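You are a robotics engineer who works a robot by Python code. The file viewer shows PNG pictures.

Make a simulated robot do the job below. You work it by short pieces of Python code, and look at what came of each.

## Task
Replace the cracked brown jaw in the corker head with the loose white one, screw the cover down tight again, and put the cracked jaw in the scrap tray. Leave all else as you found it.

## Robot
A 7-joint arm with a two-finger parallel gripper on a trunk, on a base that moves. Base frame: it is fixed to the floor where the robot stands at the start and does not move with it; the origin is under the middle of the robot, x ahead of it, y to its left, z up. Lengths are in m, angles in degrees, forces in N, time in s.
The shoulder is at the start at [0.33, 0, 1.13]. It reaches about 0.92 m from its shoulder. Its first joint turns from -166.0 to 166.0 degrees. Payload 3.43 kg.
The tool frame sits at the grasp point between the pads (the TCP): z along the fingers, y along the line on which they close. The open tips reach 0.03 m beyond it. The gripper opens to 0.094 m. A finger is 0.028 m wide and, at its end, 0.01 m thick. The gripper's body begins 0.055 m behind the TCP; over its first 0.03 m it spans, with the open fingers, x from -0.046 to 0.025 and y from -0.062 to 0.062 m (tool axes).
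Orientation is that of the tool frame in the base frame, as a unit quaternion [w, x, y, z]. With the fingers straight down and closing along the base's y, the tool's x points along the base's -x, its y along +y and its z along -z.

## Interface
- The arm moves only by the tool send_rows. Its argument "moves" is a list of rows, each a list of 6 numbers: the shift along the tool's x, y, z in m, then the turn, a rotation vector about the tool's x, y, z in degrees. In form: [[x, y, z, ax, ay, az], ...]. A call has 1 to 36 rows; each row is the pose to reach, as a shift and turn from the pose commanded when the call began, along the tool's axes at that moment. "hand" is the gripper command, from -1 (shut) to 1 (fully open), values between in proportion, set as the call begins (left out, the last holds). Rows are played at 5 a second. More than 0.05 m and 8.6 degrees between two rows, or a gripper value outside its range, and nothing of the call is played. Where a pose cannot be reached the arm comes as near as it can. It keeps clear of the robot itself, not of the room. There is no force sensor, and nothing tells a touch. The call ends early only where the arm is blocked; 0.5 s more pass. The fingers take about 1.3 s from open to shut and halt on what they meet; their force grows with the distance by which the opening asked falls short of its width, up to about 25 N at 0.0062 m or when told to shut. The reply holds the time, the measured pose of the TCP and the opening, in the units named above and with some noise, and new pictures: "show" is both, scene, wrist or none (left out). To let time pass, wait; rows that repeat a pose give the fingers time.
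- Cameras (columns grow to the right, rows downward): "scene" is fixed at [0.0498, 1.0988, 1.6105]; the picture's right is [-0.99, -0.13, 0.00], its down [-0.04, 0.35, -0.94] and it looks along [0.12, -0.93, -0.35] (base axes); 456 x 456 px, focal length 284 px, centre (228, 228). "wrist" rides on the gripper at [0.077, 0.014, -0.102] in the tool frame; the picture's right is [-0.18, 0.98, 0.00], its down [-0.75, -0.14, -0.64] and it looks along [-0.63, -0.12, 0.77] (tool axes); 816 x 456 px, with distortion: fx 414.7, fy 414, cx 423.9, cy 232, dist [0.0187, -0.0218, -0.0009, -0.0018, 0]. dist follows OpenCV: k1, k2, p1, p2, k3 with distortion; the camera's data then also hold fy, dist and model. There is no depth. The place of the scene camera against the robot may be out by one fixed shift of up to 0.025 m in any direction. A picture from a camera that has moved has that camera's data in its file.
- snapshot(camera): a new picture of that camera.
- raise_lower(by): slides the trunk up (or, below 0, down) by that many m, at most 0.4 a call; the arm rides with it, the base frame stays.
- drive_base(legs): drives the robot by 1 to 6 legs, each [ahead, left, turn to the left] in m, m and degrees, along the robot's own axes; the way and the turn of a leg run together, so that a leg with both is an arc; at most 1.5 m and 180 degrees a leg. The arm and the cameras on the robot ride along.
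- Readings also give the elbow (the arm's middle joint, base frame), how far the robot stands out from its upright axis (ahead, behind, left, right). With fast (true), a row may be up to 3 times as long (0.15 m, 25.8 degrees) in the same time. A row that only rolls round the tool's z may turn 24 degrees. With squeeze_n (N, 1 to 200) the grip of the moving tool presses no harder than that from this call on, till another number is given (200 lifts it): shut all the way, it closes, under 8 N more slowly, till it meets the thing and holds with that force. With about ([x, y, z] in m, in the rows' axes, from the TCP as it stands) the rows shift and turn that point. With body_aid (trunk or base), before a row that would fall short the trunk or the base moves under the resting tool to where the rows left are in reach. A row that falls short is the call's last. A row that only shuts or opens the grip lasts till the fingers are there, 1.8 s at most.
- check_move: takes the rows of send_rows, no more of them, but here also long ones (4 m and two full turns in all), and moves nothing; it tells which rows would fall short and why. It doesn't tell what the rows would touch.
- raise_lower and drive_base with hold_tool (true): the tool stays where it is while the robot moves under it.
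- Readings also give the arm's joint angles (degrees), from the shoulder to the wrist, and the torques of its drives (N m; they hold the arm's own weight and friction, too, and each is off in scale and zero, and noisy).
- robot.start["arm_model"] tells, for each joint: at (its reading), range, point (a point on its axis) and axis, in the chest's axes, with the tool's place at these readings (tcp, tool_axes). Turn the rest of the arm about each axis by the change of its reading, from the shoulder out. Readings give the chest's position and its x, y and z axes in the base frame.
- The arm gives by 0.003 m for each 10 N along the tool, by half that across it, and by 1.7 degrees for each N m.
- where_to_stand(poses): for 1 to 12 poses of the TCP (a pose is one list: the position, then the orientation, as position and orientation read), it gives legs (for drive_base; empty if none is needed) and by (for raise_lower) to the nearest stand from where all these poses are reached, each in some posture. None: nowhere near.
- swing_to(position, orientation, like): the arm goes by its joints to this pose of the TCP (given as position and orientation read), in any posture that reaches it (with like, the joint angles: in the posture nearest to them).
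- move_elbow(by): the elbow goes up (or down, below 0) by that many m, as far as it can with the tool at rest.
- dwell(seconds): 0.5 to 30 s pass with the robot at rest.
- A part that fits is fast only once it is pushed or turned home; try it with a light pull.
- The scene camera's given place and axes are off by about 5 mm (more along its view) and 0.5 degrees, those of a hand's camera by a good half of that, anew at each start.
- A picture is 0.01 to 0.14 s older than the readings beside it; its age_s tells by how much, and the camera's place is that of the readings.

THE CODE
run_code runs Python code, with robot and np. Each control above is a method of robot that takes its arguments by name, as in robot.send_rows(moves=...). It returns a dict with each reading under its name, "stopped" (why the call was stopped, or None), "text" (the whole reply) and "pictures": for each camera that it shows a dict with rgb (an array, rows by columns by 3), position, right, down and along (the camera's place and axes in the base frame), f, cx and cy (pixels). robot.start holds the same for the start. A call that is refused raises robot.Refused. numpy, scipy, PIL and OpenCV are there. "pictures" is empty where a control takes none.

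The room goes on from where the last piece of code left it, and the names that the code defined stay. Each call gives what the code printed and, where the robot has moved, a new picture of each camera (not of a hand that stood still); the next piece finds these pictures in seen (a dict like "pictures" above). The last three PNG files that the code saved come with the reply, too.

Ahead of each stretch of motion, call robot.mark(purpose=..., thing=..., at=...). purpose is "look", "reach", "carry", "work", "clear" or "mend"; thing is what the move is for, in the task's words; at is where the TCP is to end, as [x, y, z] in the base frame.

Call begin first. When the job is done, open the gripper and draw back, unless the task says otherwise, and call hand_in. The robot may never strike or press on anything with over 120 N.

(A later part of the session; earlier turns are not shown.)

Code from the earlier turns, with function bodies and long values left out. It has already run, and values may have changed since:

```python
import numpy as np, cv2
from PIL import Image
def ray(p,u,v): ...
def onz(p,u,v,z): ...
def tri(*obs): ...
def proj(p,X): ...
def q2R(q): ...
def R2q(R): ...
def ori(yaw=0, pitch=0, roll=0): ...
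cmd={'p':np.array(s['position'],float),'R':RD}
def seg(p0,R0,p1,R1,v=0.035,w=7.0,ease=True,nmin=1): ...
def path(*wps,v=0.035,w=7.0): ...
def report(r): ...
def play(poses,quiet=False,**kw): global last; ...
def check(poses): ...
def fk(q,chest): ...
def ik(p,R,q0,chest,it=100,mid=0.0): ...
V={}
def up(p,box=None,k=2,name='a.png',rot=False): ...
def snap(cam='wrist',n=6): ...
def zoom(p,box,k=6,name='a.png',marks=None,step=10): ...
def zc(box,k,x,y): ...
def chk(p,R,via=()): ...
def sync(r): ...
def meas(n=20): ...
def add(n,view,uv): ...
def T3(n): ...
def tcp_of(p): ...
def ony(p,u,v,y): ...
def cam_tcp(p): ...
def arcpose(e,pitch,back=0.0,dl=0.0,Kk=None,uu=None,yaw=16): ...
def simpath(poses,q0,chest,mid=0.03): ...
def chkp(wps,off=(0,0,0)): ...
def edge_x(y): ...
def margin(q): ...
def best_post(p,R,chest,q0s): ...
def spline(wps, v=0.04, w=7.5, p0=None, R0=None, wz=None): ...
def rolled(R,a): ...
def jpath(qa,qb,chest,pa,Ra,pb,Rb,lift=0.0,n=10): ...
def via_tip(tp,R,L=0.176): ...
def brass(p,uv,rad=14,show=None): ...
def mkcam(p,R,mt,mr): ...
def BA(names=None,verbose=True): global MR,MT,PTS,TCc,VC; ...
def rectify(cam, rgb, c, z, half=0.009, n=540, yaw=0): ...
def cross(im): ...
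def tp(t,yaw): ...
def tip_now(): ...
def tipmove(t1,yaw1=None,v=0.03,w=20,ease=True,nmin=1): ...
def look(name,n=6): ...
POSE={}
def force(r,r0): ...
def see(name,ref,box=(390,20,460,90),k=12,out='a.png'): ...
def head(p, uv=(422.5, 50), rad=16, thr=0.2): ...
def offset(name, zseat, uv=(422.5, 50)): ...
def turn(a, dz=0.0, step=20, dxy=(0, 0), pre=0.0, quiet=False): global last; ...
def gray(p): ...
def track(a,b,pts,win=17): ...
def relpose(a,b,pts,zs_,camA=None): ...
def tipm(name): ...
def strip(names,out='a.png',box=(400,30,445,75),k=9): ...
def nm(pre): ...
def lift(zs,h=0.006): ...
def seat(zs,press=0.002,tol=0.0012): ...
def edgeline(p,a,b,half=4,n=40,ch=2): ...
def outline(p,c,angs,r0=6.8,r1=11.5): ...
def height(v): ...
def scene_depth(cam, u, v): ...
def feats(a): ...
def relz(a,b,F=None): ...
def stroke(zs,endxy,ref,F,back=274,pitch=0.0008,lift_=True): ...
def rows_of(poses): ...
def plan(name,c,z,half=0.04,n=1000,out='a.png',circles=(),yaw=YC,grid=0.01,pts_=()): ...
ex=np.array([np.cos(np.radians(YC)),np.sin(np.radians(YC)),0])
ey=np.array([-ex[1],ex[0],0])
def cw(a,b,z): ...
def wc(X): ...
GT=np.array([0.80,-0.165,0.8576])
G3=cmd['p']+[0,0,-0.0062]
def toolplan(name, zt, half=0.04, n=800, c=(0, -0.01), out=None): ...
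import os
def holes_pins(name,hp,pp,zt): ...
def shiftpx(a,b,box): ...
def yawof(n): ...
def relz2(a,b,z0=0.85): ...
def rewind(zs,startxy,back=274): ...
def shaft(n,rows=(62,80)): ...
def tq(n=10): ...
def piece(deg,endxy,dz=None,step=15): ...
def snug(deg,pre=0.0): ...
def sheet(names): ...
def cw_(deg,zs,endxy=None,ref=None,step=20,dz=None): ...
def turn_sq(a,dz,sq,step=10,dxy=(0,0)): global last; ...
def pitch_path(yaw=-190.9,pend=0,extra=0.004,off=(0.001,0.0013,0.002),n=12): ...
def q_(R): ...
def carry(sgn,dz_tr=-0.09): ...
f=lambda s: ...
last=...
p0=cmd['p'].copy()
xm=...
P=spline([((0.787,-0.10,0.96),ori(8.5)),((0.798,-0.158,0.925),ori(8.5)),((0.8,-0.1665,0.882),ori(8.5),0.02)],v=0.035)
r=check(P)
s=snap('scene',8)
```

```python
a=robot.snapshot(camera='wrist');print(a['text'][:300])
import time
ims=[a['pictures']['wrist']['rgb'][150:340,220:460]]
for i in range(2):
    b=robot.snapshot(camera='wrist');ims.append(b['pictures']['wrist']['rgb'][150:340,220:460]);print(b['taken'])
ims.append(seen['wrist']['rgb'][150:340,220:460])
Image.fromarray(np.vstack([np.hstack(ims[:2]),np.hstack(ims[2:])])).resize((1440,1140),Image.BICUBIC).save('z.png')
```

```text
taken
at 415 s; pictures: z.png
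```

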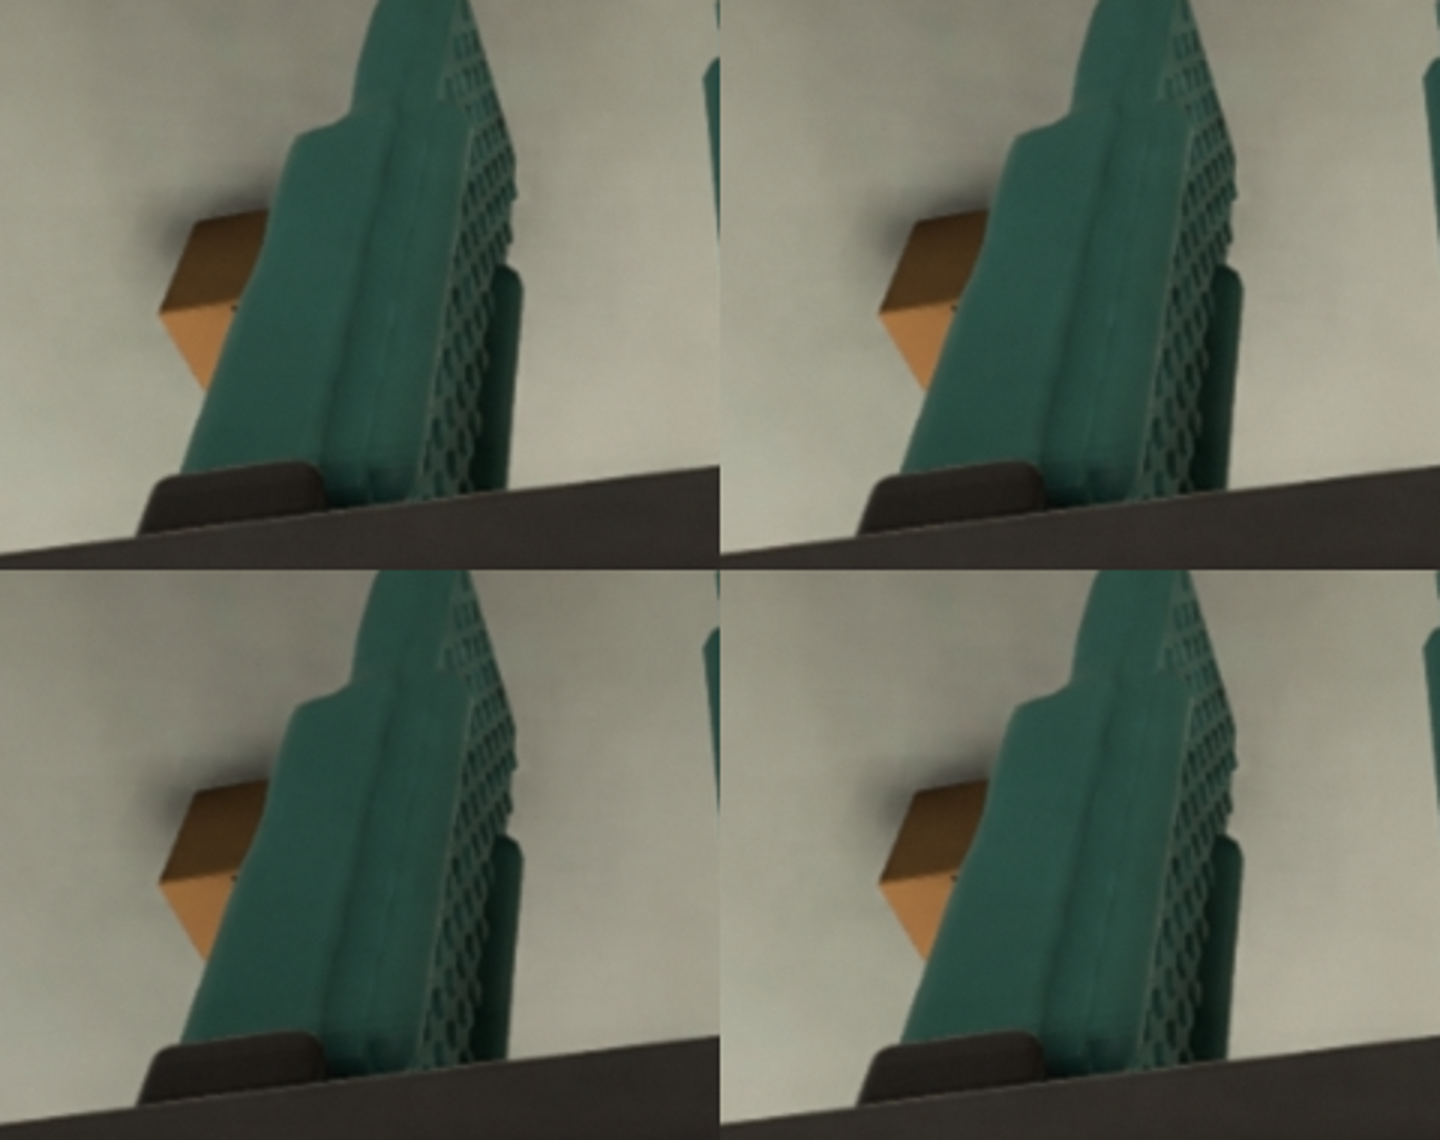

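```python
c1=onz(VC['F5'],273.3,255,0.826);c2=onz(VC['F5'],300,250.7,0.826);c3=onz(VC['F5'],289,280,0.826)
print(c1,np.degrees(np.arctan2(*(c2-c1)[1::-1])),np.degrees(np.arctan2(*(c3-c1)[1::-1])))
PJ=c1+(onz(VC['F4'],122,112,0.840)-onz(VC['F4'],75,95,0.826));print(PJ)
robot.mark(purpose='reach',thing='cracked jaw (it has slid to a new place)',at=[float(PJ[0]),float(PJ[1]),0.858])
P=spline([((0.83,-0.187,0.893),ori(8.5)),((PJ[0]+0.0005,PJ[1]-0.001,0.882),ori(8.5))],v=0.025);r=check(P)
if 'every row' in r['text']:
    play(P);look('F6',6);print(POSE['F6'][0])
    plan('F6',PJ,0.840,0.04,800,'a.png',pts_=[POSE['F6'][0]])
```

```text
[ 0.863  -0.2433  0.826 ] 99.89645770824339 10.465737358159833
[ 0.8683 -0.2105  0.84  ]
every row is in reach
t 416.6 pos [0.8682, -0.2119, 0.8793] err [-0.6359 -0.3694 -2.7   ] rot err [0.1058 0.1228 0.104 ] open 0.0276 stopped None
  q [-27.1, 61.6, 108.0, 111.8, 122.8, 85.7, 80.9] tq [0.82, 14.09, -9.17, 4.94, 1.17, -0.07, -0.13] elbow [0.7737, 0.115, 1.1342] chest [0.4735, 0.0004, 1.3166]
[ 0.8682 -0.2119  0.8789]
at 417 s; pictures: scene, wrist, a.png
```

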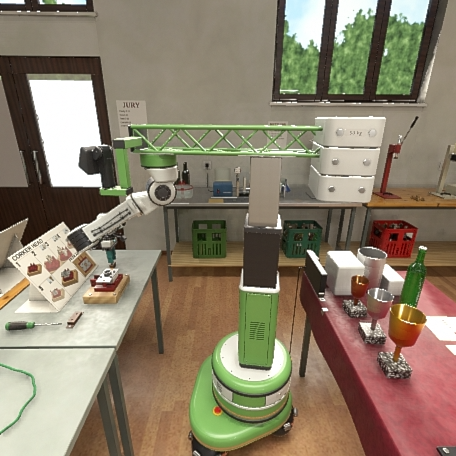

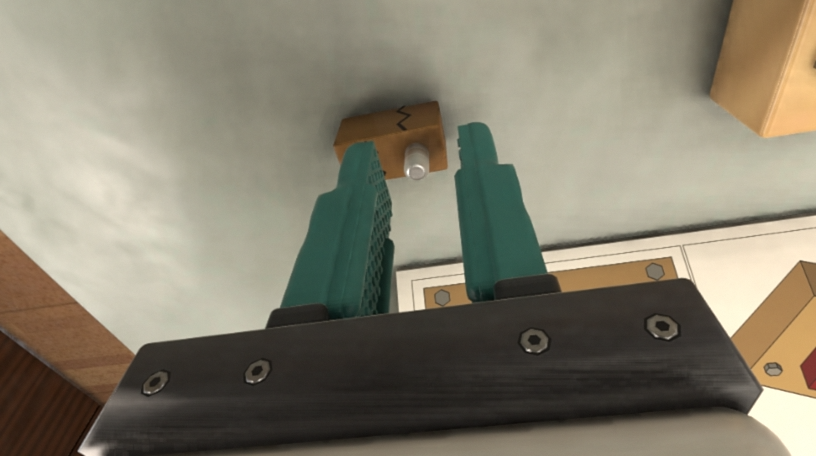

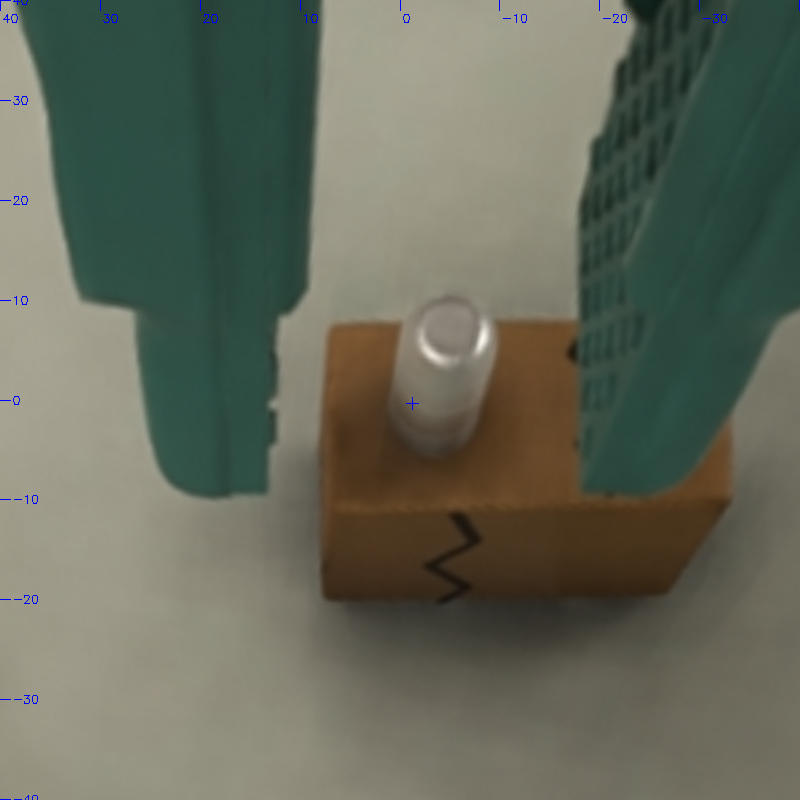

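```python
tgt=cmd['p']+0.0076*ex-0.004*ey
P=spline([((tgt[0],tgt[1],0.875),ori(8.5)),((tgt[0],tgt[1],0.8598),ori(8.5))],v=0.008)
play(P);look('F7',4);print(POSE['F7'][0])
p,R=POSE['F7'];im=V['F7']['rgb']
toolplan('F7',p[2]-0.840,half=0.03,n=600,c=(0,0),out='a.png')
# close only if the pin is still between the pads
g_=im[120:215,395:450].astype(float);print(g_.max())
```

```text
t 418.1 pos [0.8764, -0.2161, 0.8573] err [-0.5437 -1.7367 -2.5   ] rot err [0.    0.    0.104] open 0.0276 stopped None
  q [-25.8, 60.1, 108.4, 107.4, 124.2, 83.6, 83.0] tq [1.54, 14.54, -8.88, 4.32, 1.18, -0.1, -0.06] elbow [0.773, 0.1067, 1.1229] chest [0.4728, 0.0009, 1.3157]
[ 0.8764 -0.2156  0.8579]
198.0
at 418 s; pictures: scene, wrist, a.png
```

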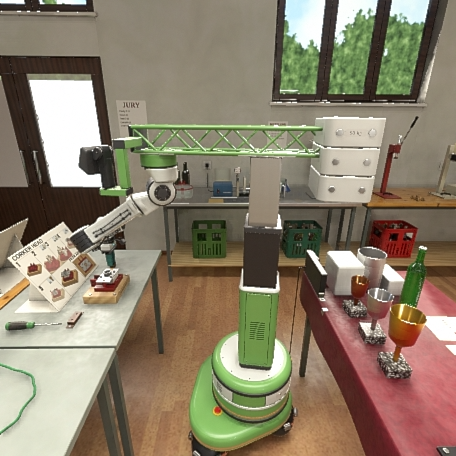

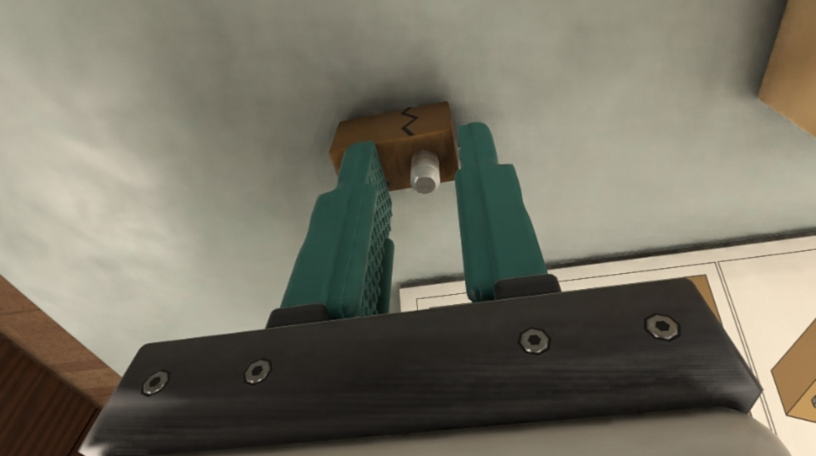

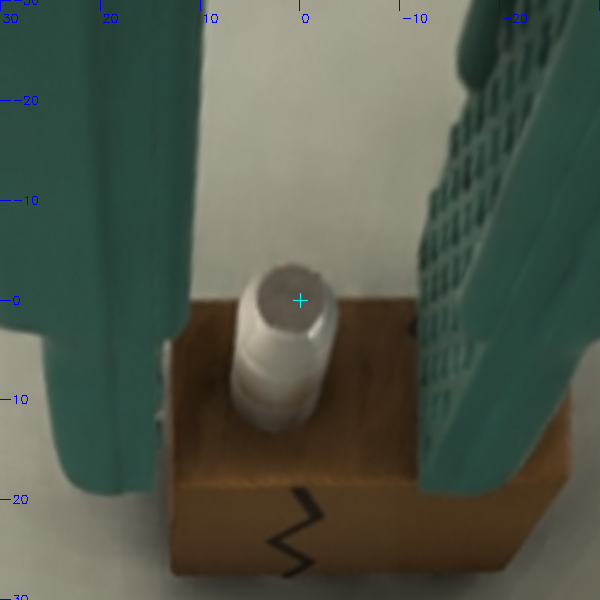

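```python
play([(cmd['p'],cmd['R'])],hand=-1);look('F8',4)
def orange(n):
    im=V[n]['rgb'].astype(int);m=(im[...,0]>150)&(im[...,0]-im[...,1]>70)&(im[...,1]-im[...,2]>30)&(im[...,2]<70);return m
c=[]
for n in V:
    cam=VC.get(n,V[n])
    try: uv=proj(cam,np.array([[1.17,-0.33,0.82]]))[0]
    except Exception as e: continue
    if -30<uv[0]<846 and -30<uv[1]<486:
        m=orange(n);u,v=int(np.clip(uv[0],0,815)),int(np.clip(uv[1],0,455));c.append((int(m[max(0,v-70):v+70,max(0,u-70):u+70].sum()),n,u,v))
c.sort(reverse=True);print(c[:12])
ims=[]
for _,n,u,v in c[:6]:
    x0=int(np.clip(u-80,0,656));y0=int(np.clip(v-70,0,316));zoom(V[n],(x0,y0,x0+160,y0+140),3.6,'t.png',step=20);ims.append(cv2.putText(np.array(Image.open('t.png')),n,(200,480),0,1,(255,0,0),2))
os.remove('t.png');Image.fromarray(np.vstack([np.hstack(ims[:3]),np.hstack(ims[3:6])])).save('m.png')
```

```text
t 419.1 pos [0.8769, -0.2162, 0.8586] err [-0.0437 -1.8367 -1.2   ] rot err [0.    0.    0.104] open 0.0087 stopped None
  q [-25.8, 60.1, 108.4, 107.5, 124.1, 83.6, 82.9] tq [1.08, 14.89, -9.34, 4.39, 1.1, -0.05, 0.0] elbow [0.773, 0.1067, 1.1229] chest [0.4728, 0.0009, 1.3157]
Traceback (most recent call last):
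  File "code179", line 9, in <module>
    if -30<uv[0]<846 and -30<uv[1]<486:
           ~~^^^
IndexError: invalid index to scalar variable.
at 419 s; pictures: scene, wrist
```

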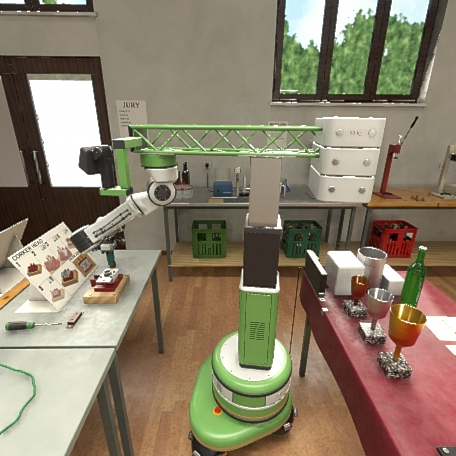

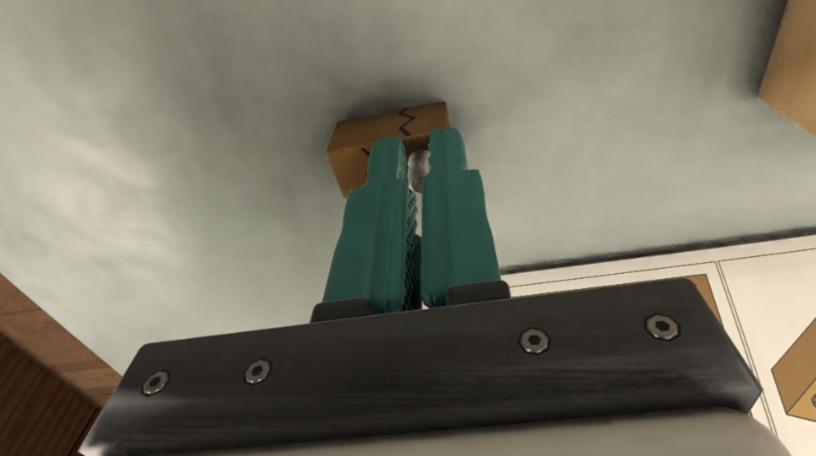

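```python
c=[]
for n in V:
    cam=VC.get(n,V[n])
    try: uv=np.ravel(proj(cam,np.array([[1.17,-0.33,0.82]])))
    except Exception as e: continue
    if -30<uv[0]<846 and -30<uv[1]<486:
        m=orange(n);u,v=int(np.clip(uv[0],0,815)),int(np.clip(uv[1],0,455));c.append((int(m[max(0,v-70):v+70,max(0,u-70):u+70].sum()),n,u,v))
c.sort(reverse=True);print(c[:12])
ims=[]
for _,n,u,v in c[:6]:
    x0=int(np.clip(u-80,0,656));y0=int(np.clip(v-70,0,316));zoom(V[n],(x0,y0,x0+160,y0+140),3.6,'t.png',step=20);ims.append(cv2.putText(np.array(Image.open('t.png')),n,(200,480),0,1,(255,0,0),2))
os.remove('t.png');Image.fromarray(np.vstack([np.hstack(ims[:3]),np.hstack(ims[3:6])])).save('m.png')
```

```text
[(1321, 'e125', 755, 274), (964, 'r136', 815, 229), (364, 'card', 225, 217), (346, 'N1', 139, 408), (340, 'O6', 139, 408), (190, 'F4', 153, 408), (174, 'e89', 808, 289), (39, 'K7', 143, 442), (35, 'K6', 143, 442), (22, 'K4', 150, 429), (21, 'C3', 142, 445), (17, 'K5', 145, 439)]
at 419 s; pictures: m.png
```

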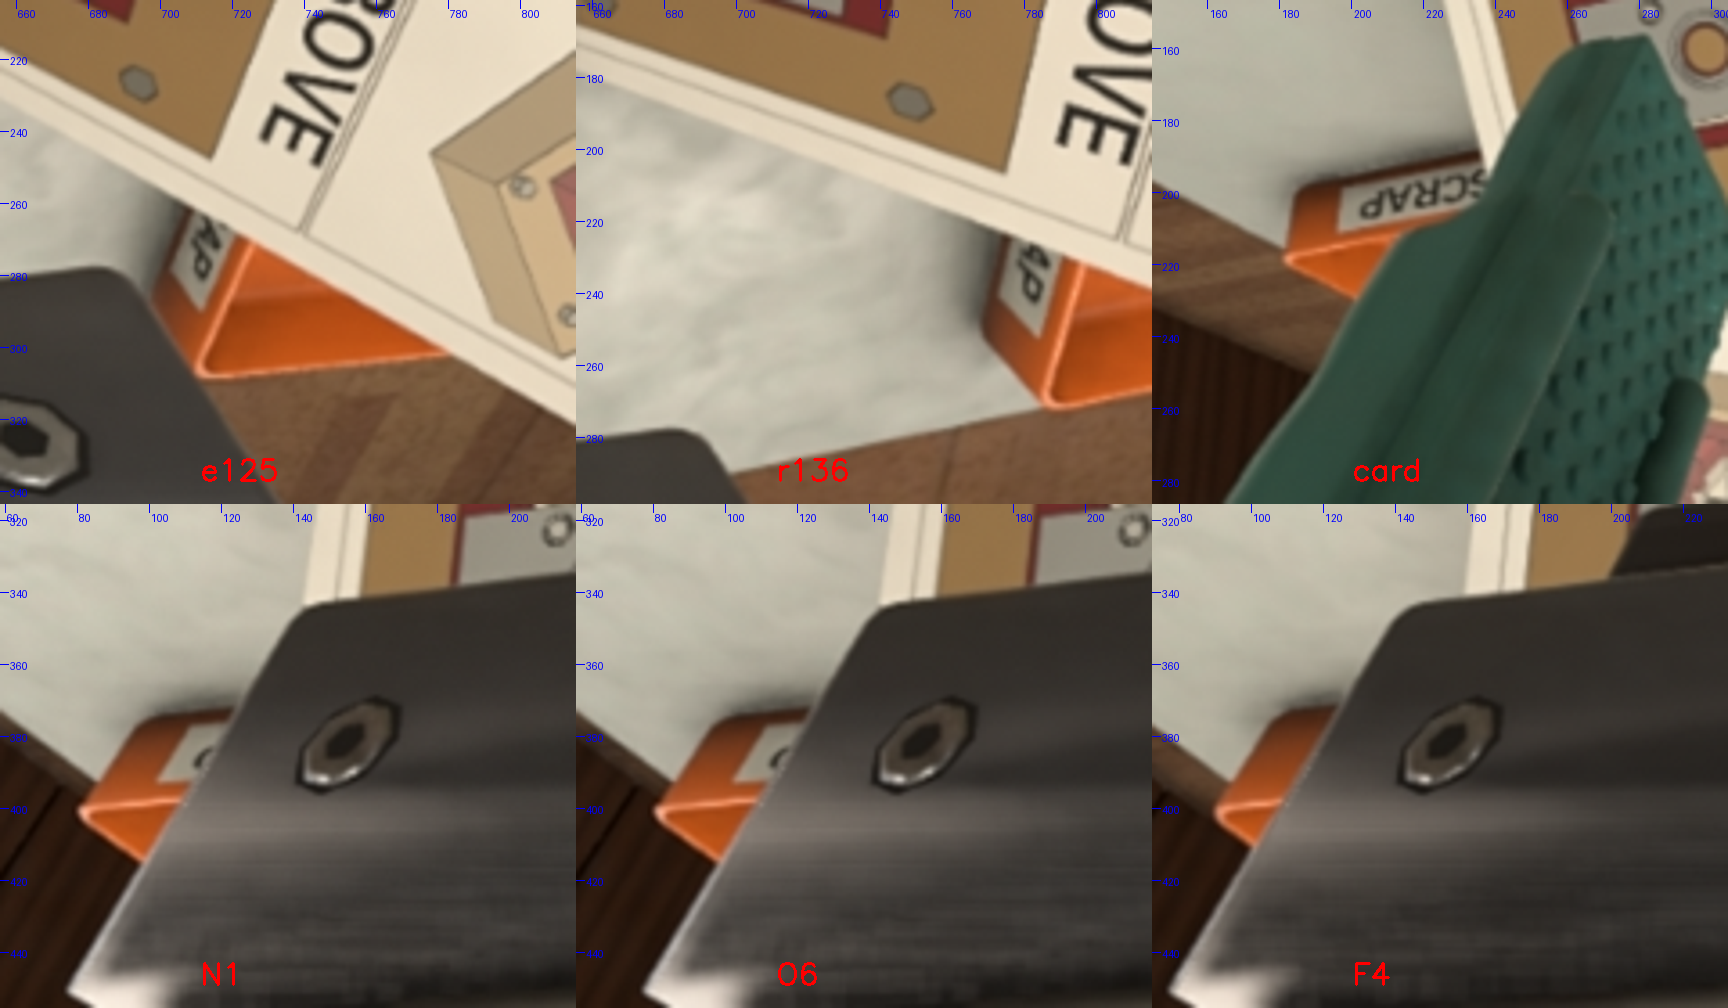

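```python
cam=lambda n:VC.get(n,V[n])
def tri2(obs):
    A=np.zeros((3,3));b=np.zeros(3)
    for n,uv in obs:
        o,d=ray(cam(n),*uv);d=d/np.linalg.norm(d);M=np.eye(3)-np.outer(d,d);A+=M;b+=M@o
    X=np.linalg.solve(A,b);return X.round(4),[np.round(np.ravel(proj(cam(n),X[None]))-uv,1) for n,uv in obs]
print('rim corner',tri2([('e125',(710.5,307.5)),('r136',(786,271)),('card',(182,218.5)),('N1',(80.5,401)),('F4',(90.5,402))]))
print('foot',onz(cam('e125'),698,288,0.801),onz(cam('card'),184,199,0.801),onz(cam('card'),235,189,0.801))
for z in (0.84,):
    print('rim near',onz(cam('e125'),725,271,z),onz(cam('card'),212,212,z),'corner',onz(cam('e125'),710.5,307.5,z),'rim right',onz(cam('e125'),780,301,z))
print('label',onz(cam('card'),197,205,0.82),onz(cam('card'),237,198,0.82))
# card's right edge: plane through the camera and the edge in two views
def plane(n,a,b):
    o,d1=ray(cam(n),*a);_,d2=ray(cam(n),*b);nn=np.cross(d1,d2);nn/=np.linalg.norm(nn);return nn,nn@o
p1=plane('e125',(657,232),(815,321));p2=plane('F7',(399,287),(401,305))
print(onz(cam('F7'),399,286,0.803))
X0=onz(cam('F7'),399,286,0.803)
for z in (0.85,0.9,0.95,1.0,1.07):
    # edge assumed in the vertical plane along ex through the corner
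    s=(p1[1]-p1[0]@np.array([X0[0],X0[1],z]))/(p1[0]@ex);print(z,(np.array([X0[0],X0[1],z])+s*ex).round(3))
s=snap('scene',6);SC=s
print('scene card top corners',[ (np.ravel(proj(SC,np.array([X]))).round(1)) for X in ([1.168,-0.202,1.07],[1.106,0.213,1.07])])
zoom(s,(0,200,130,330),9,'s.png')
```

```text
rim corner (array([ 1.1272, -0.3727,  0.8339]), [array([ 0.3, -0.6]), array([-0.2,  1. ]), array([ 0.1, -0.8]), array([-0.7,  1. ]), array([ 0.4, -0.2])])
foot [ 1.1286 -0.3747  0.801 ] [ 1.1293 -0.3754  0.801 ] [ 1.1171 -0.29    0.801 ]
rim near [ 1.1094 -0.303   0.84  ] [ 1.1085 -0.3161  0.84  ] corner [ 1.1208 -0.3664  0.84  ] rim right [ 1.2003 -0.3558  0.84  ]
label [ 1.1186 -0.3466  0.82  ] [ 1.1114 -0.2825  0.82  ]
[ 0.9665 -0.2317  0.803 ]
0.85 [ 0.992 -0.228  0.85 ]
0.9 [ 1.021 -0.224  0.9  ]
0.95 [ 1.05  -0.219  0.95 ]
1.0 [ 1.078 -0.215  1.   ]
1.07 [ 1.118 -0.209  1.07 ]
scene card top corners [array([ 52.9, 228.1]), array([ -5.3, 265.1])]
at 419 s; pictures: s.png
```

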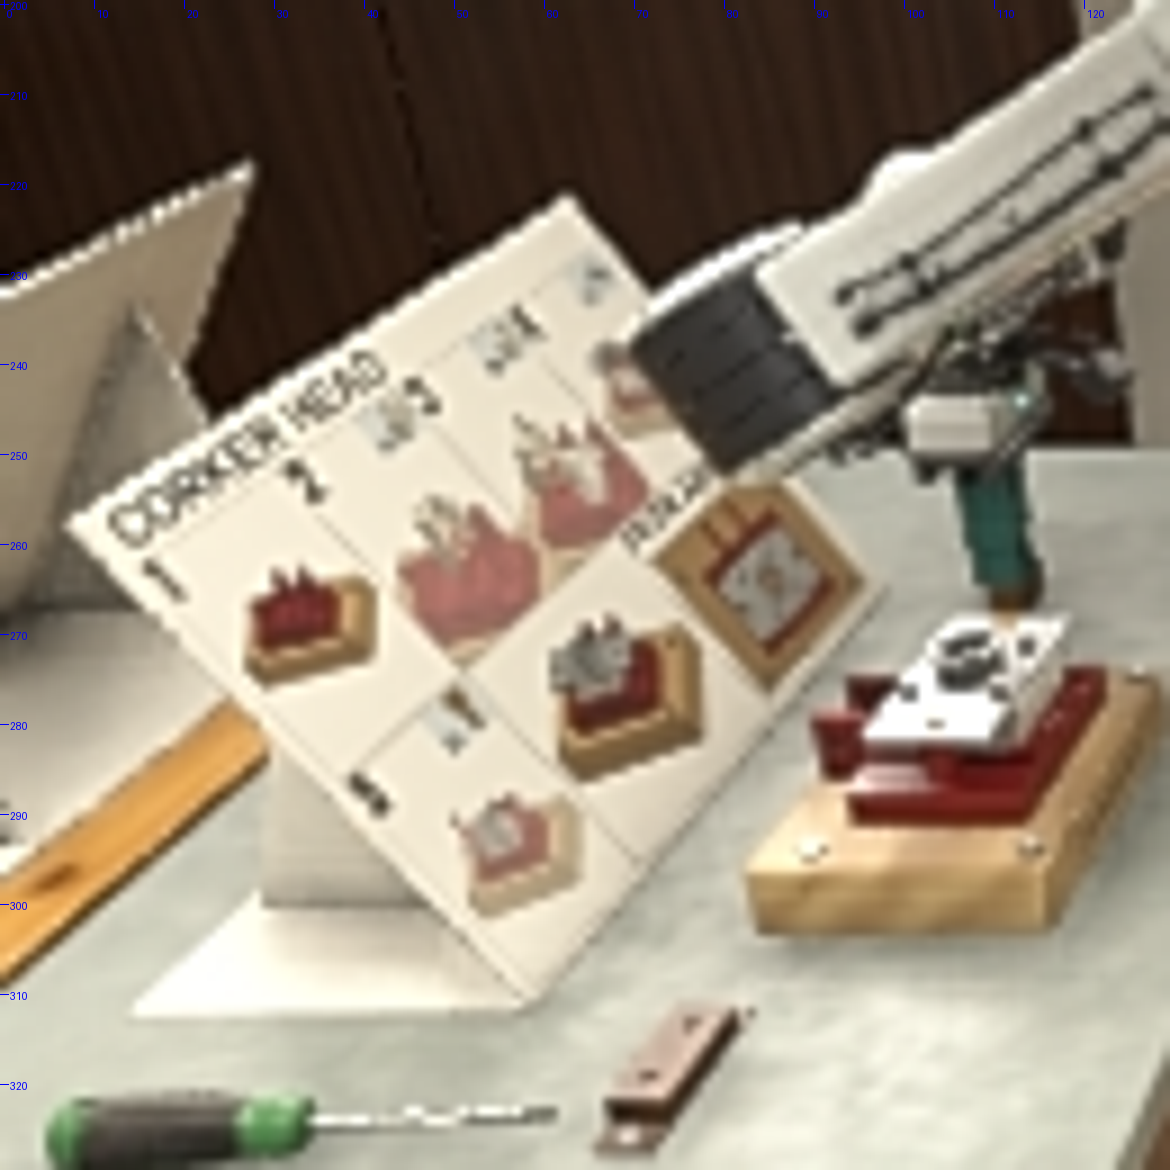

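```python
o,d=ray(SC,62.5,221);s_=(-0.207-o[1])/d[1];print('card top right',o+s_*d)
print('pole foot',onz(VC['e139'],256,214,0.0),'red table leg',onz(SC,303,376,0.0),'table right edge',onz(VC['r136'],700,290,0.801),onz(VC['r136'],786,272,0.801))
cb=np.array([0.9665,-0.2317,0.803]);ct=np.array([1.128,-0.207,1.088])
CARD=np.array([cb+(ct-cb)*a+ey*b for a in np.linspace(0,1,25) for b in np.linspace(0,0.42,22)])
def clear(q,ch):
    p,R,pts,axs=fk(q,ch);pts=np.array(pts)
    segs=[(pts[1],pts[3]),(pts[3],pts[4]),(pts[4],pts[5]),(pts[5],p-R.apply([0,0,0.06]))]
    return [round(min(np.linalg.norm(CARD-(a+(b-a)*t),axis=1).min() for t in np.linspace(0,1,12)),3) for a,b in segs]
TR=np.array([1.161,-0.315,0.862]);q0=np.array(last['joint angles']);ch0=np.array(last['chest position'])
for dx,dy in [(0.2,-0.2),(0.15,-0.35),(0.2,-0.35),(0.15,-0.45),(0.2,-0.45),(0.2,-0.55),(0.12,-0.4)]:
    sh=np.array([dx,dy,0]);a=np.array([0.85,-0.2,0.93])
    P1=spline([(a,ori(8.5))]);o1=simpath(P1,q0,ch0)
    P2=spline([((1.1,-0.35,0.93),ori(8.5)),(TR+[0,0,0.06],ori(8.5)),(TR,ori(8.5))],p0=a+sh,R0=ori(8.5));o2=simpath(P2,o1[-1][0],ch0+sh)
    print(dx,dy,np.round(o2[-1][0]),round(o2[-1][1],3),o2[-1][2].round(3),'clear',np.min([clear(o[0],ch0+sh) for o in o2[::2]+[o2[-1]]],0))
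```

```text
card top right [ 1.1062 -0.207   1.1117]
pole foot [-0.147  -0.4749  0.    ] red table leg [-0.2689 -0.3956  0.    ] table right edge [ 1.0633 -0.428   0.801 ] [ 1.1609 -0.4136  0.801 ]
0.2 -0.2 [-31.  74. 115. 100. 111.  69.  95.] 0.0 [ 0.992 -0.046  1.198] clear [0.156 0.091 0.033 0.113]
0.15 -0.35 [-43.  75. 114.  91. 106.  67. 117.] 0.0 [ 0.905 -0.132  1.206] clear [0.215 0.151 0.068 0.113]
0.2 -0.35 [-49.  76. 118. 102. 111.  67. 110.] 0.0 [ 0.931 -0.102  1.209] clear [0.177 0.133 0.058 0.113]
0.15 -0.45 [-51.  76. 114.  87. 104.  66. 130.] 0.0 [ 0.872 -0.193  1.209] clear [0.237 0.177 0.085 0.113]
0.2 -0.45 [-58.  77. 118.  99. 109.  66. 124.] 0.0 [ 0.89  -0.163  1.214] clear [0.201 0.166 0.077 0.113]
0.2 -0.55 [-64.  77. 116.  90. 105.  65. 139.] 0.0 [ 0.859 -0.242  1.216] clear [0.251 0.194 0.095 0.113]
0.12 -0.4 [-43.  75. 112.  81. 103.  67. 128.] 0.0 [ 0.875 -0.182  1.205] clear [0.247 0.173 0.082 0.113]
at 419 s; pictures: none, as the robot has not moved
```

```python
robot.mark(purpose='carry',thing='cracked jaw to the scrap tray',at=[1.161,-0.32,0.862])
p0=cmd['p'].copy()
P=spline([(p0+[0,0,0.025],ori(8.5),0.02),((0.905,-0.275,0.92),ori(8.5)),((0.975,-0.335,0.935),ori(8.5))],v=0.035);r=check(P)
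o1=simpath(P,last['joint angles'],np.array(last['chest position']));print([clear(o[0],np.array(last['chest position'])) for o in o1[::3]+[o1[-1]]])
if 'every row' in r['text']:
    play(P);look('Y1',6);print(POSE['Y1'][0])
    plan('Y1',np.array([1.16,-0.31,0.834]),0.834,0.12,900,'a.png',grid=0.02)
```

```text
every row is in reach
[[np.float64(0.281), np.float64(0.25), np.float64(0.209), np.float64(0.137)], [np.float64(0.283), np.float64(0.256), np.float64(0.222), np.float64(0.15)], [np.float64(0.293), np.float64(0.255), np.float64(0.21), np.float64(0.147)], [np.float64(0.3), np.float64(0.254), np.float64(0.199), np.float64(0.145)]]
t 421.4 pos [0.9746, -0.334, 0.9343] err [-0.4  1.  -0.7] rot err [-0.0085  0.1143  0.104 ] open 0.0087 stopped None
  q [-1.1, 69.5, 92.4, 80.1, 109.8, 84.3, 91.1] tq [1.19, 20.6, -9.59, 3.41, 1.17, -0.15, -0.09] elbow [0.8188, -0.0276, 1.1861] chest [0.4735, -0.0001, 1.3164]
[ 0.9741 -0.3333  0.9346]
at 421 s; pictures: scene, wrist, a.png
```

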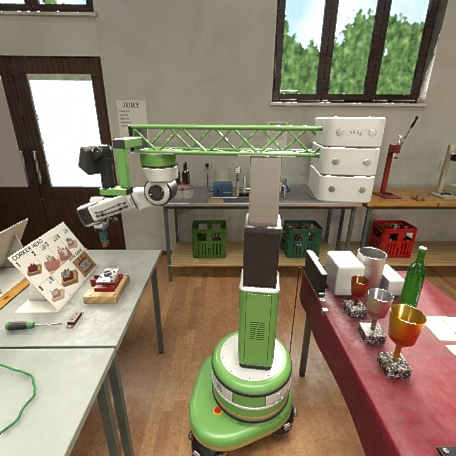

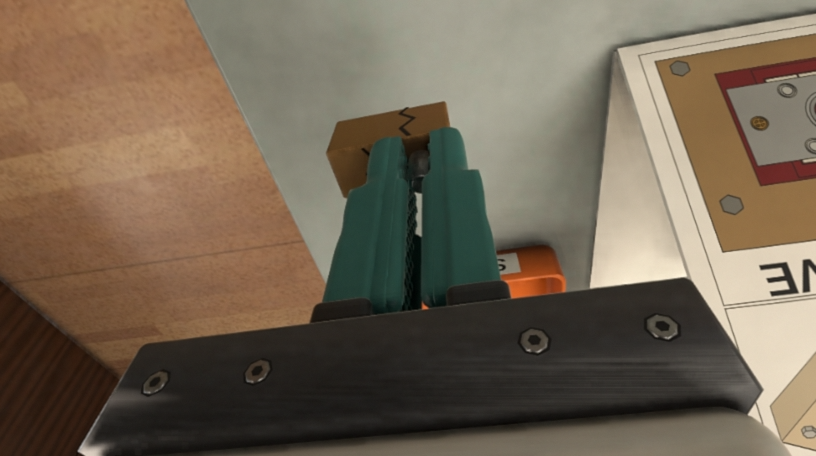

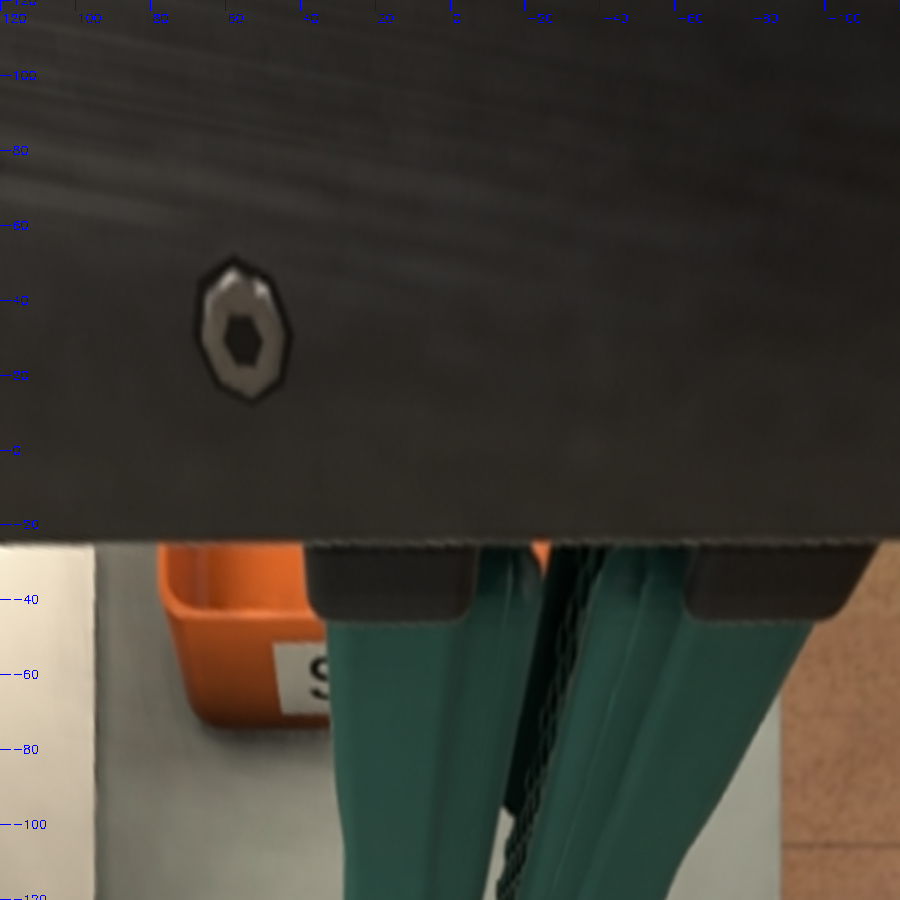

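```python
pre_=np.array(last['position'])
last=robot.drive_base(legs=[[0.13,-0.17,0],[0.03,-0.35,0]],hold_tool=True);print(last['text'])
print(np.array(last['position'])-pre_)
look('Y2',6);print(POSE['Y2'][0],yawof('Y2'))
plan('Y2',np.array([1.16,-0.31,0.834]),0.834,0.12,900,'a.png',grid=0.02)
```

```text
clock: 433.6
position: [0.9747, -0.3426, 0.9346]
orientation: [0.0, -0.073, 0.997, 0.0]
opening: 0.0087
joint angles: [-86.0, 80.5, 118.3, 130.1, 116.2, 75.4, 121.6]
joint torques: [1.89, 15.02, -9.63, 2.99, 1.04, 0.02, 0.04]
elbow: [0.6986, -0.1667, 1.2388]
trunk travel left (down, up): [-0.512, 0.098]
robot x, y, heading: [0.3047, -0.5224, -0.3]
stands out: [0.716, 0.45, 0.435, 0.328]
chest position: [0.6374, -0.5245, 1.3175]
chest axes: [[1.0, -0.0041, -0.0002], [0.0041, 1.0, -0.0002], [0.0002, 0.0002, 1.0]]
[ 0.0001 -0.0086  0.0003]
[ 0.9748 -0.3429  0.935 ] 8.362148820345709
at 434 s; pictures: scene, wrist, a.png
```

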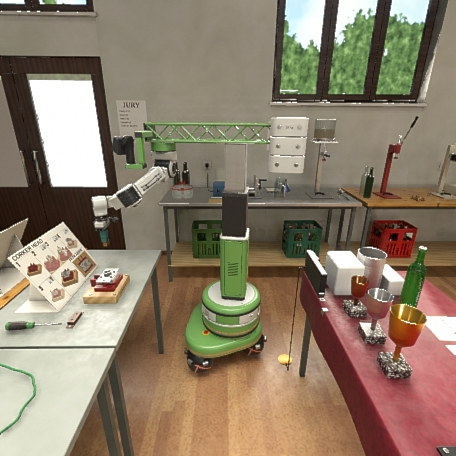

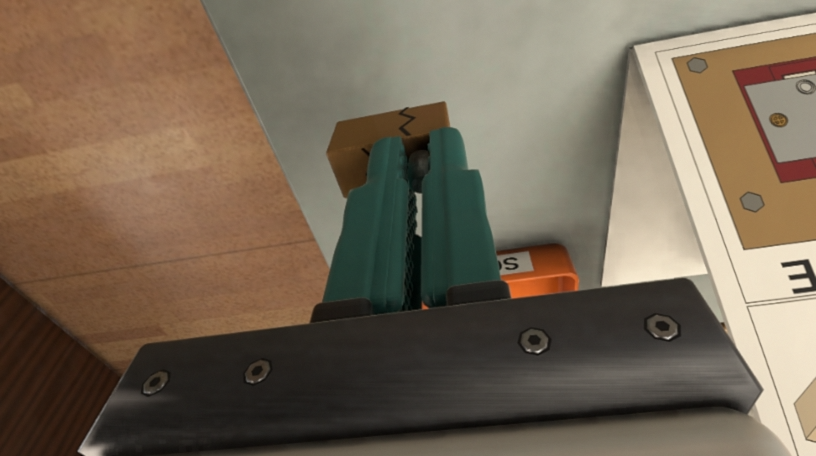

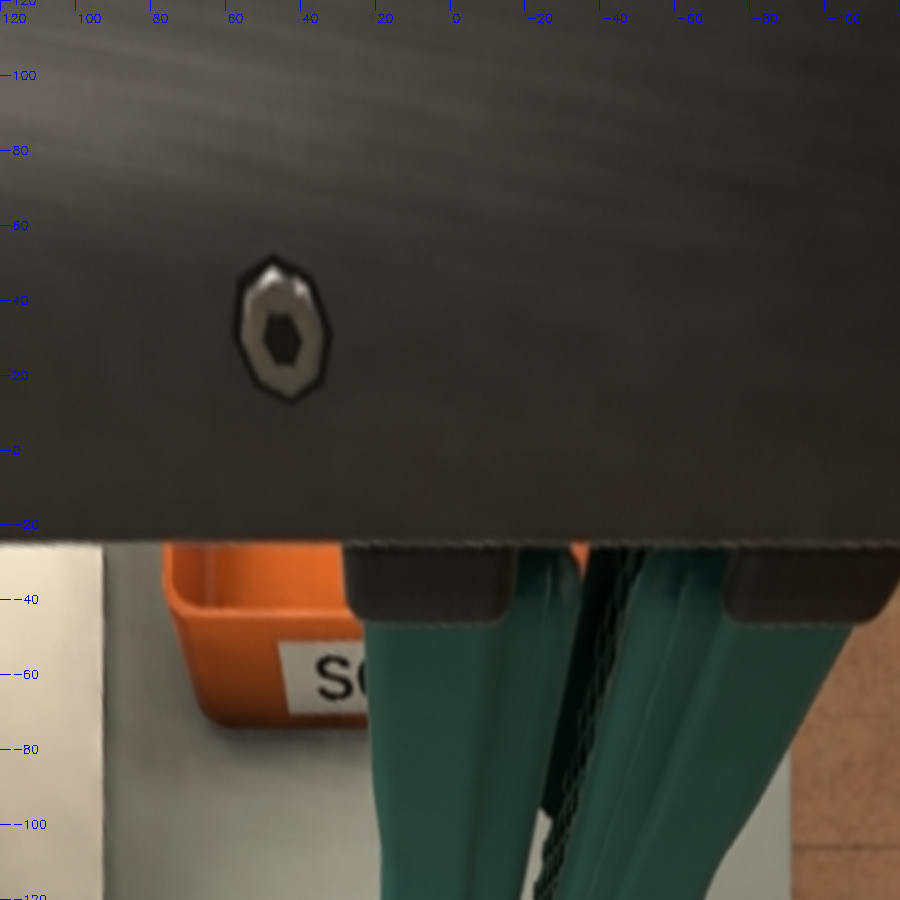

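```python
cmd['p']=POSE['Y2'][0]+[0.0003,0,0.0015];cmd['R']=ori(8.4)
ct=np.array([1.122,-0.208,1.10]);CARD=np.array([cb+(ct-cb)*a+ey*b for a in np.linspace(0,1,25) for b in np.linspace(0,0.42,22)])
TR=np.array([1.16,-0.31,0])-0.003*ex-0.008*ey;TR[2]=0.862;print(TR)
P=spline([((1.07,-0.34,0.932),ori(8.4)),((1.135,-0.326,0.92),ori(8.4))],v=0.035);r=check(P)
P2=spline([(TR+[0,0,0.04],ori(8.4)),(TR,ori(8.4))],p0=P[-1][0],R0=P[-1][1]);check(P+P2)
ch=np.array(last['chest position']);o1=simpath(P+P2,last['joint angles'],ch)
cl=np.array([clear(o[0],ch) for o in o1]);print(cl.min(0),cl[len(P)-1],o1[-1][0].round(),o1[-1][2])
if 'every row' in r['text'] and cl[:len(P)].min()>0.085:
    play(P);look('Y3',6);print(POSE['Y3'][0],clear(np.array(last['joint angles']),np.array(last['chest position'])))
    plan('Y3',np.array([1.16,-0.31,0.834]),0.834,0.12,900,'a.png',grid=0.02)
```

```text
[ 1.1582 -0.3184  0.862 ]
every row is in reach
every row is in reach
[0.29  0.185 0.095 0.116] [0.322 0.22  0.113 0.119] [-58.  75. 114.  85. 104.  66. 139.] [ 0.8542 -0.2415  1.209 ]
t 435.5 pos [1.1351, -0.3265, 0.9191] err [ 0.1 -0.5 -0.9] rot err [-0.0084  0.1143 -0.1389] open 0.0087 stopped None
  q [-64.6, 78.5, 109.5, 98.0, 104.7, 72.8, 133.8] tq [1.46, 19.41, -10.02, 1.87, 1.17, -0.09, -0.04] elbow [0.8251, -0.213, 1.2301] chest [0.6374, -0.5245, 1.3175]
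[ 1.1345 -0.3266  0.9194] [np.float64(0.323), np.float64(0.221), np.float64(0.111), np.float64(0.116)]
at 435 s; pictures: scene, wrist, a.png
```

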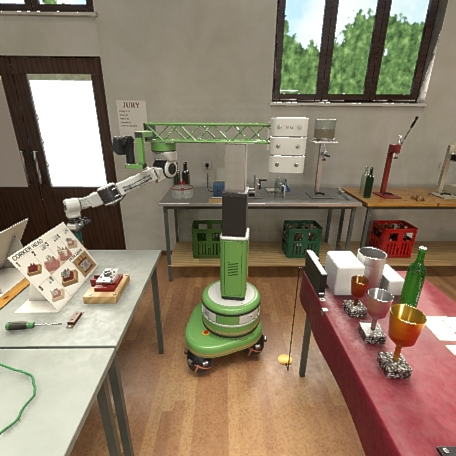

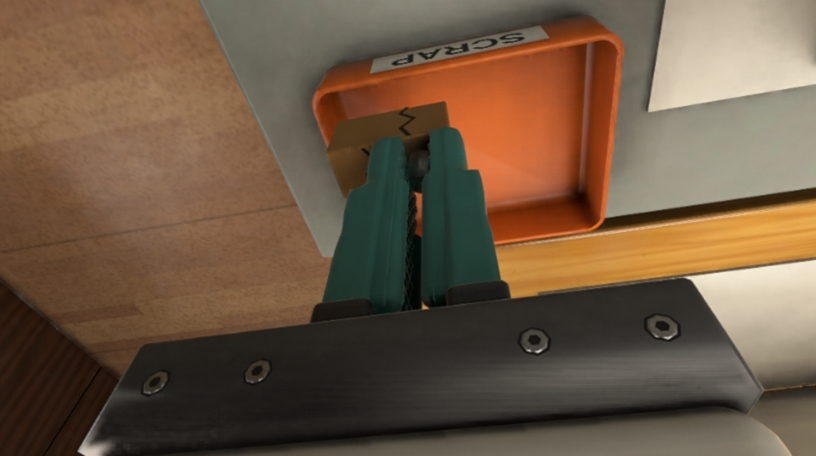

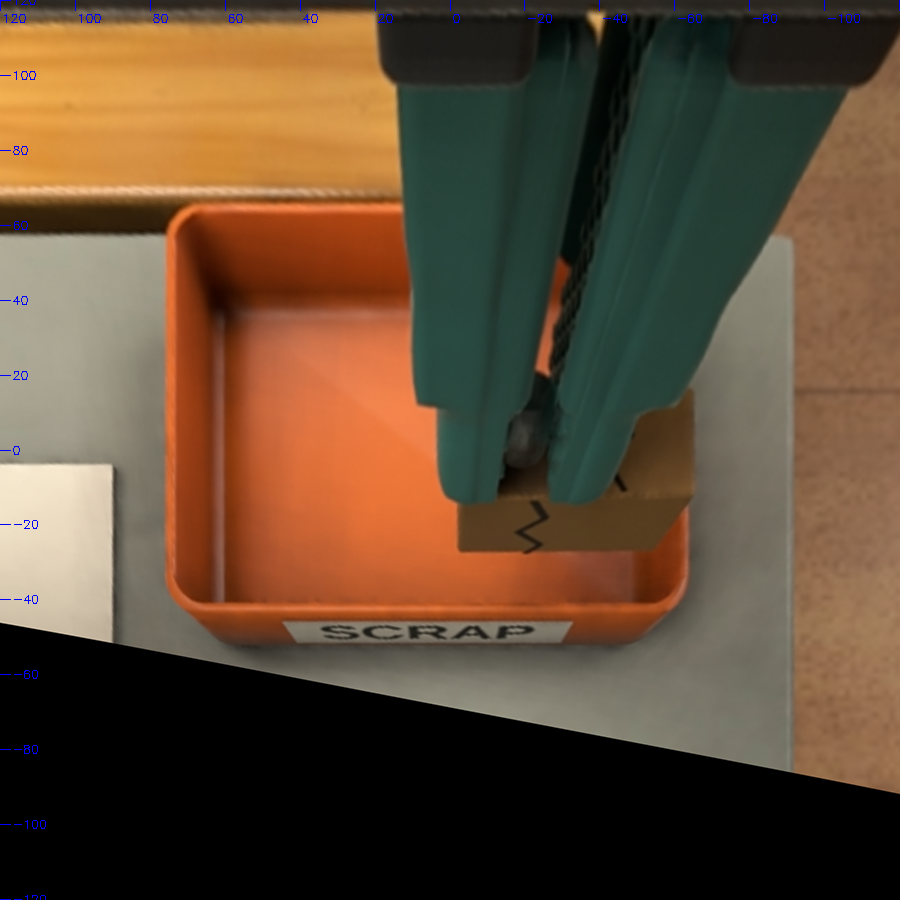

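```python
TR=np.array([1.16,-0.31,0])+0.005*ex-0.009*ey;TR[2]=0.8625
f0=last
P=spline([(TR+[-0.003,0,0.035],ori(8.4)),(TR+[0,0,0.012],ori(8.4),0.015),(TR,ori(8.4),0.007)],v=0.02);r=check(P)
if 'every row' in r['text']:
    play(P);look('Y4',6);print(POSE['Y4'][0],force(last,f0),clear(np.array(last['joint angles']),np.array(last['chest position'])))
    ims=[V[n]['rgb'][40:260,280:540] for n in ['F8','Y4']]
    Image.fromarray(np.hstack(ims)).resize((1560,660),Image.BICUBIC).save('m.png')
```

```text
every row is in reach
t 437.4 pos [1.1649, -0.3194, 0.8619] err [-1.3754 -1.2379 -0.6   ] rot err [ 0.1143  0.0084 -0.0246] open 0.0087 stopped None
  q [-58.0, 72.8, 110.3, 83.1, 105.8, 68.7, 140.3] tq [1.56, 19.88, -9.03, 1.73, 0.92, -0.03, -0.09] elbow [0.8566, -0.2462, 1.1935] chest [0.6376, -0.5233, 1.3184]
[ 1.1647 -0.319   0.8619] (1.527035262000429, array([ 0.1 ,  0.47,  0.99, -0.14, -0.25,  0.06, -0.05])) [np.float64(0.285), np.float64(0.18), np.float64(0.092), np.float64(0.119)]
at 437 s; pictures: scene, wrist, m.png
```

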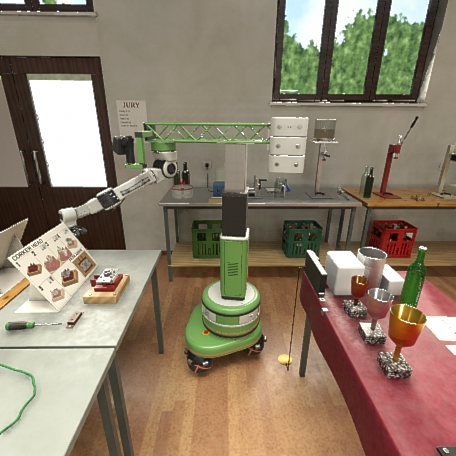

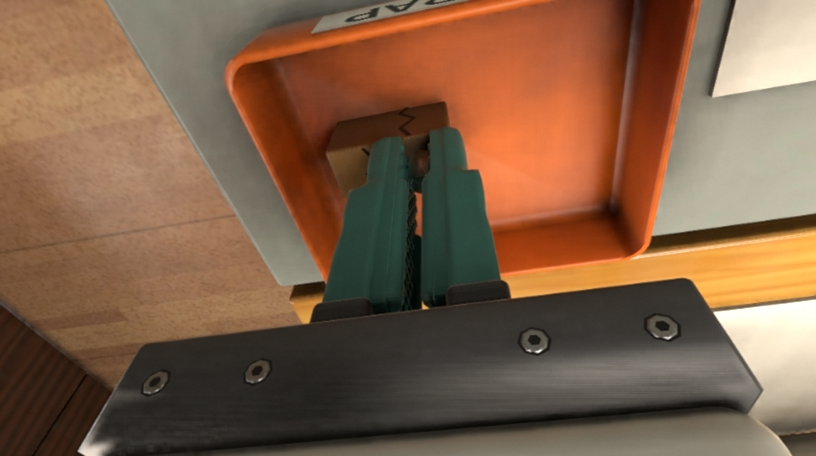

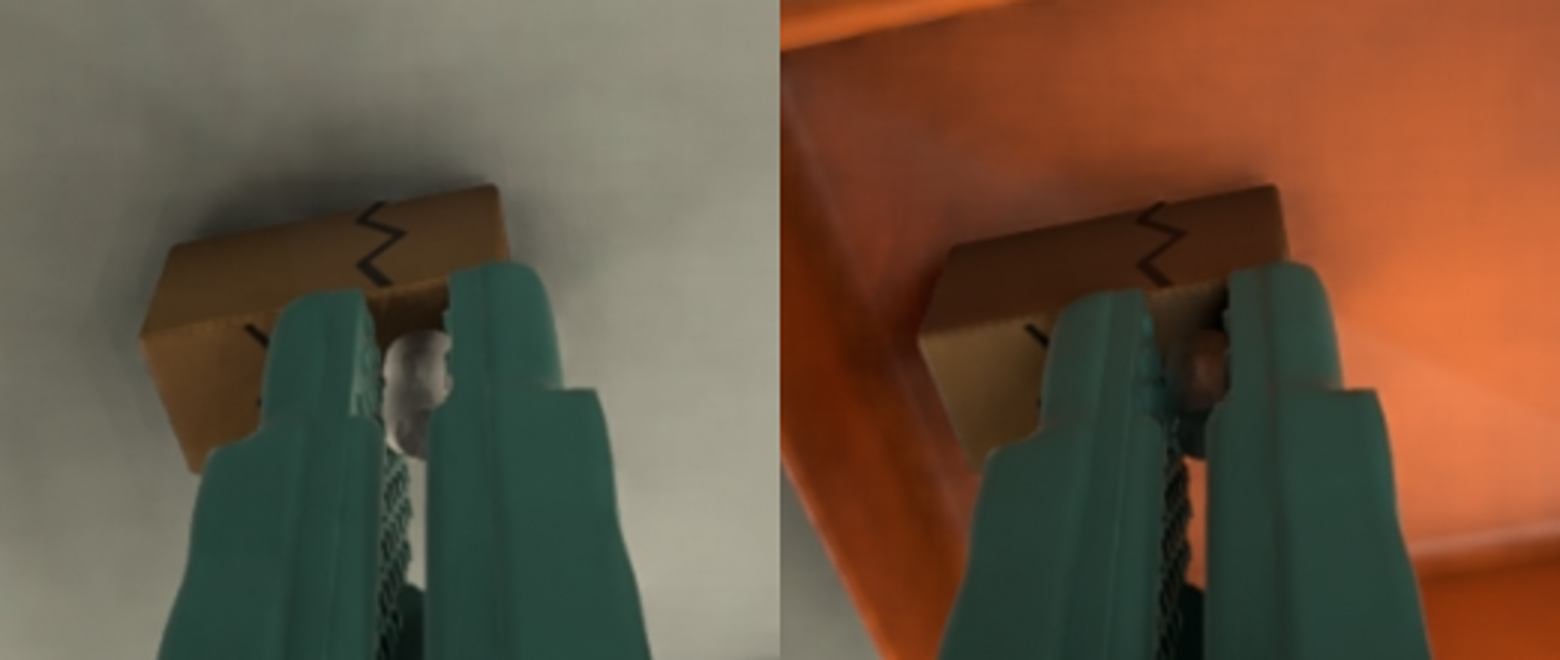

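```python
robot.mark(purpose='clear',thing='cracked jaw',at=[1.03,-0.39,0.99])
play([(cmd['p'],cmd['R'])],hand=-0.35,quiet=True)
look('Y5',4)
p0=cmd['p'].copy()
P1=[(p0+[0,0,0.008],ori(8.4)),(p0+[-0.001,-0.001,0.026],ori(8.4))]
P=P1+spline([(p0+[-0.015,-0.008,0.06],ori(8.4)),((1.085,-0.36,0.965),ori(8.4)),((1.04,-0.385,0.99),ori(8.4))],v=0.035,p0=P1[-1][0],R0=P1[-1][1]);r=check(P)
if 'every row' in r['text']:
    play(P,hand=0.6);look('Y6',6)
    Image.fromarray(V['Y5']['rgb']).save('a.png')
    s=snap('scene',6)
    a=robot.start['pictures']['scene']['rgb']
    Image.fromarray(np.hstack([a[200:370,0:180],s['rgb'][200:370,0:180]])).resize((1800,850),Image.BICUBIC).save('s.png')
```

```text
every row is in reach
t 440.8 pos [1.0383, -0.3842, 0.9877] err [-1.7  0.8 -2.3] rot err [ 0.1227 -0.1059 -0.0246] open 0.0753 stopped None
  q [-74.6, 83.7, 108.1, 126.8, 106.3, 79.5, 116.9] tq [1.93, 15.9, -10.02, 1.52, 1.05, -0.02, -0.02] elbow [0.7716, -0.179, 1.2612] chest [0.6388, -0.5238, 1.3159]
at 441 s; pictures: scene, wrist, a.png, s.png
```

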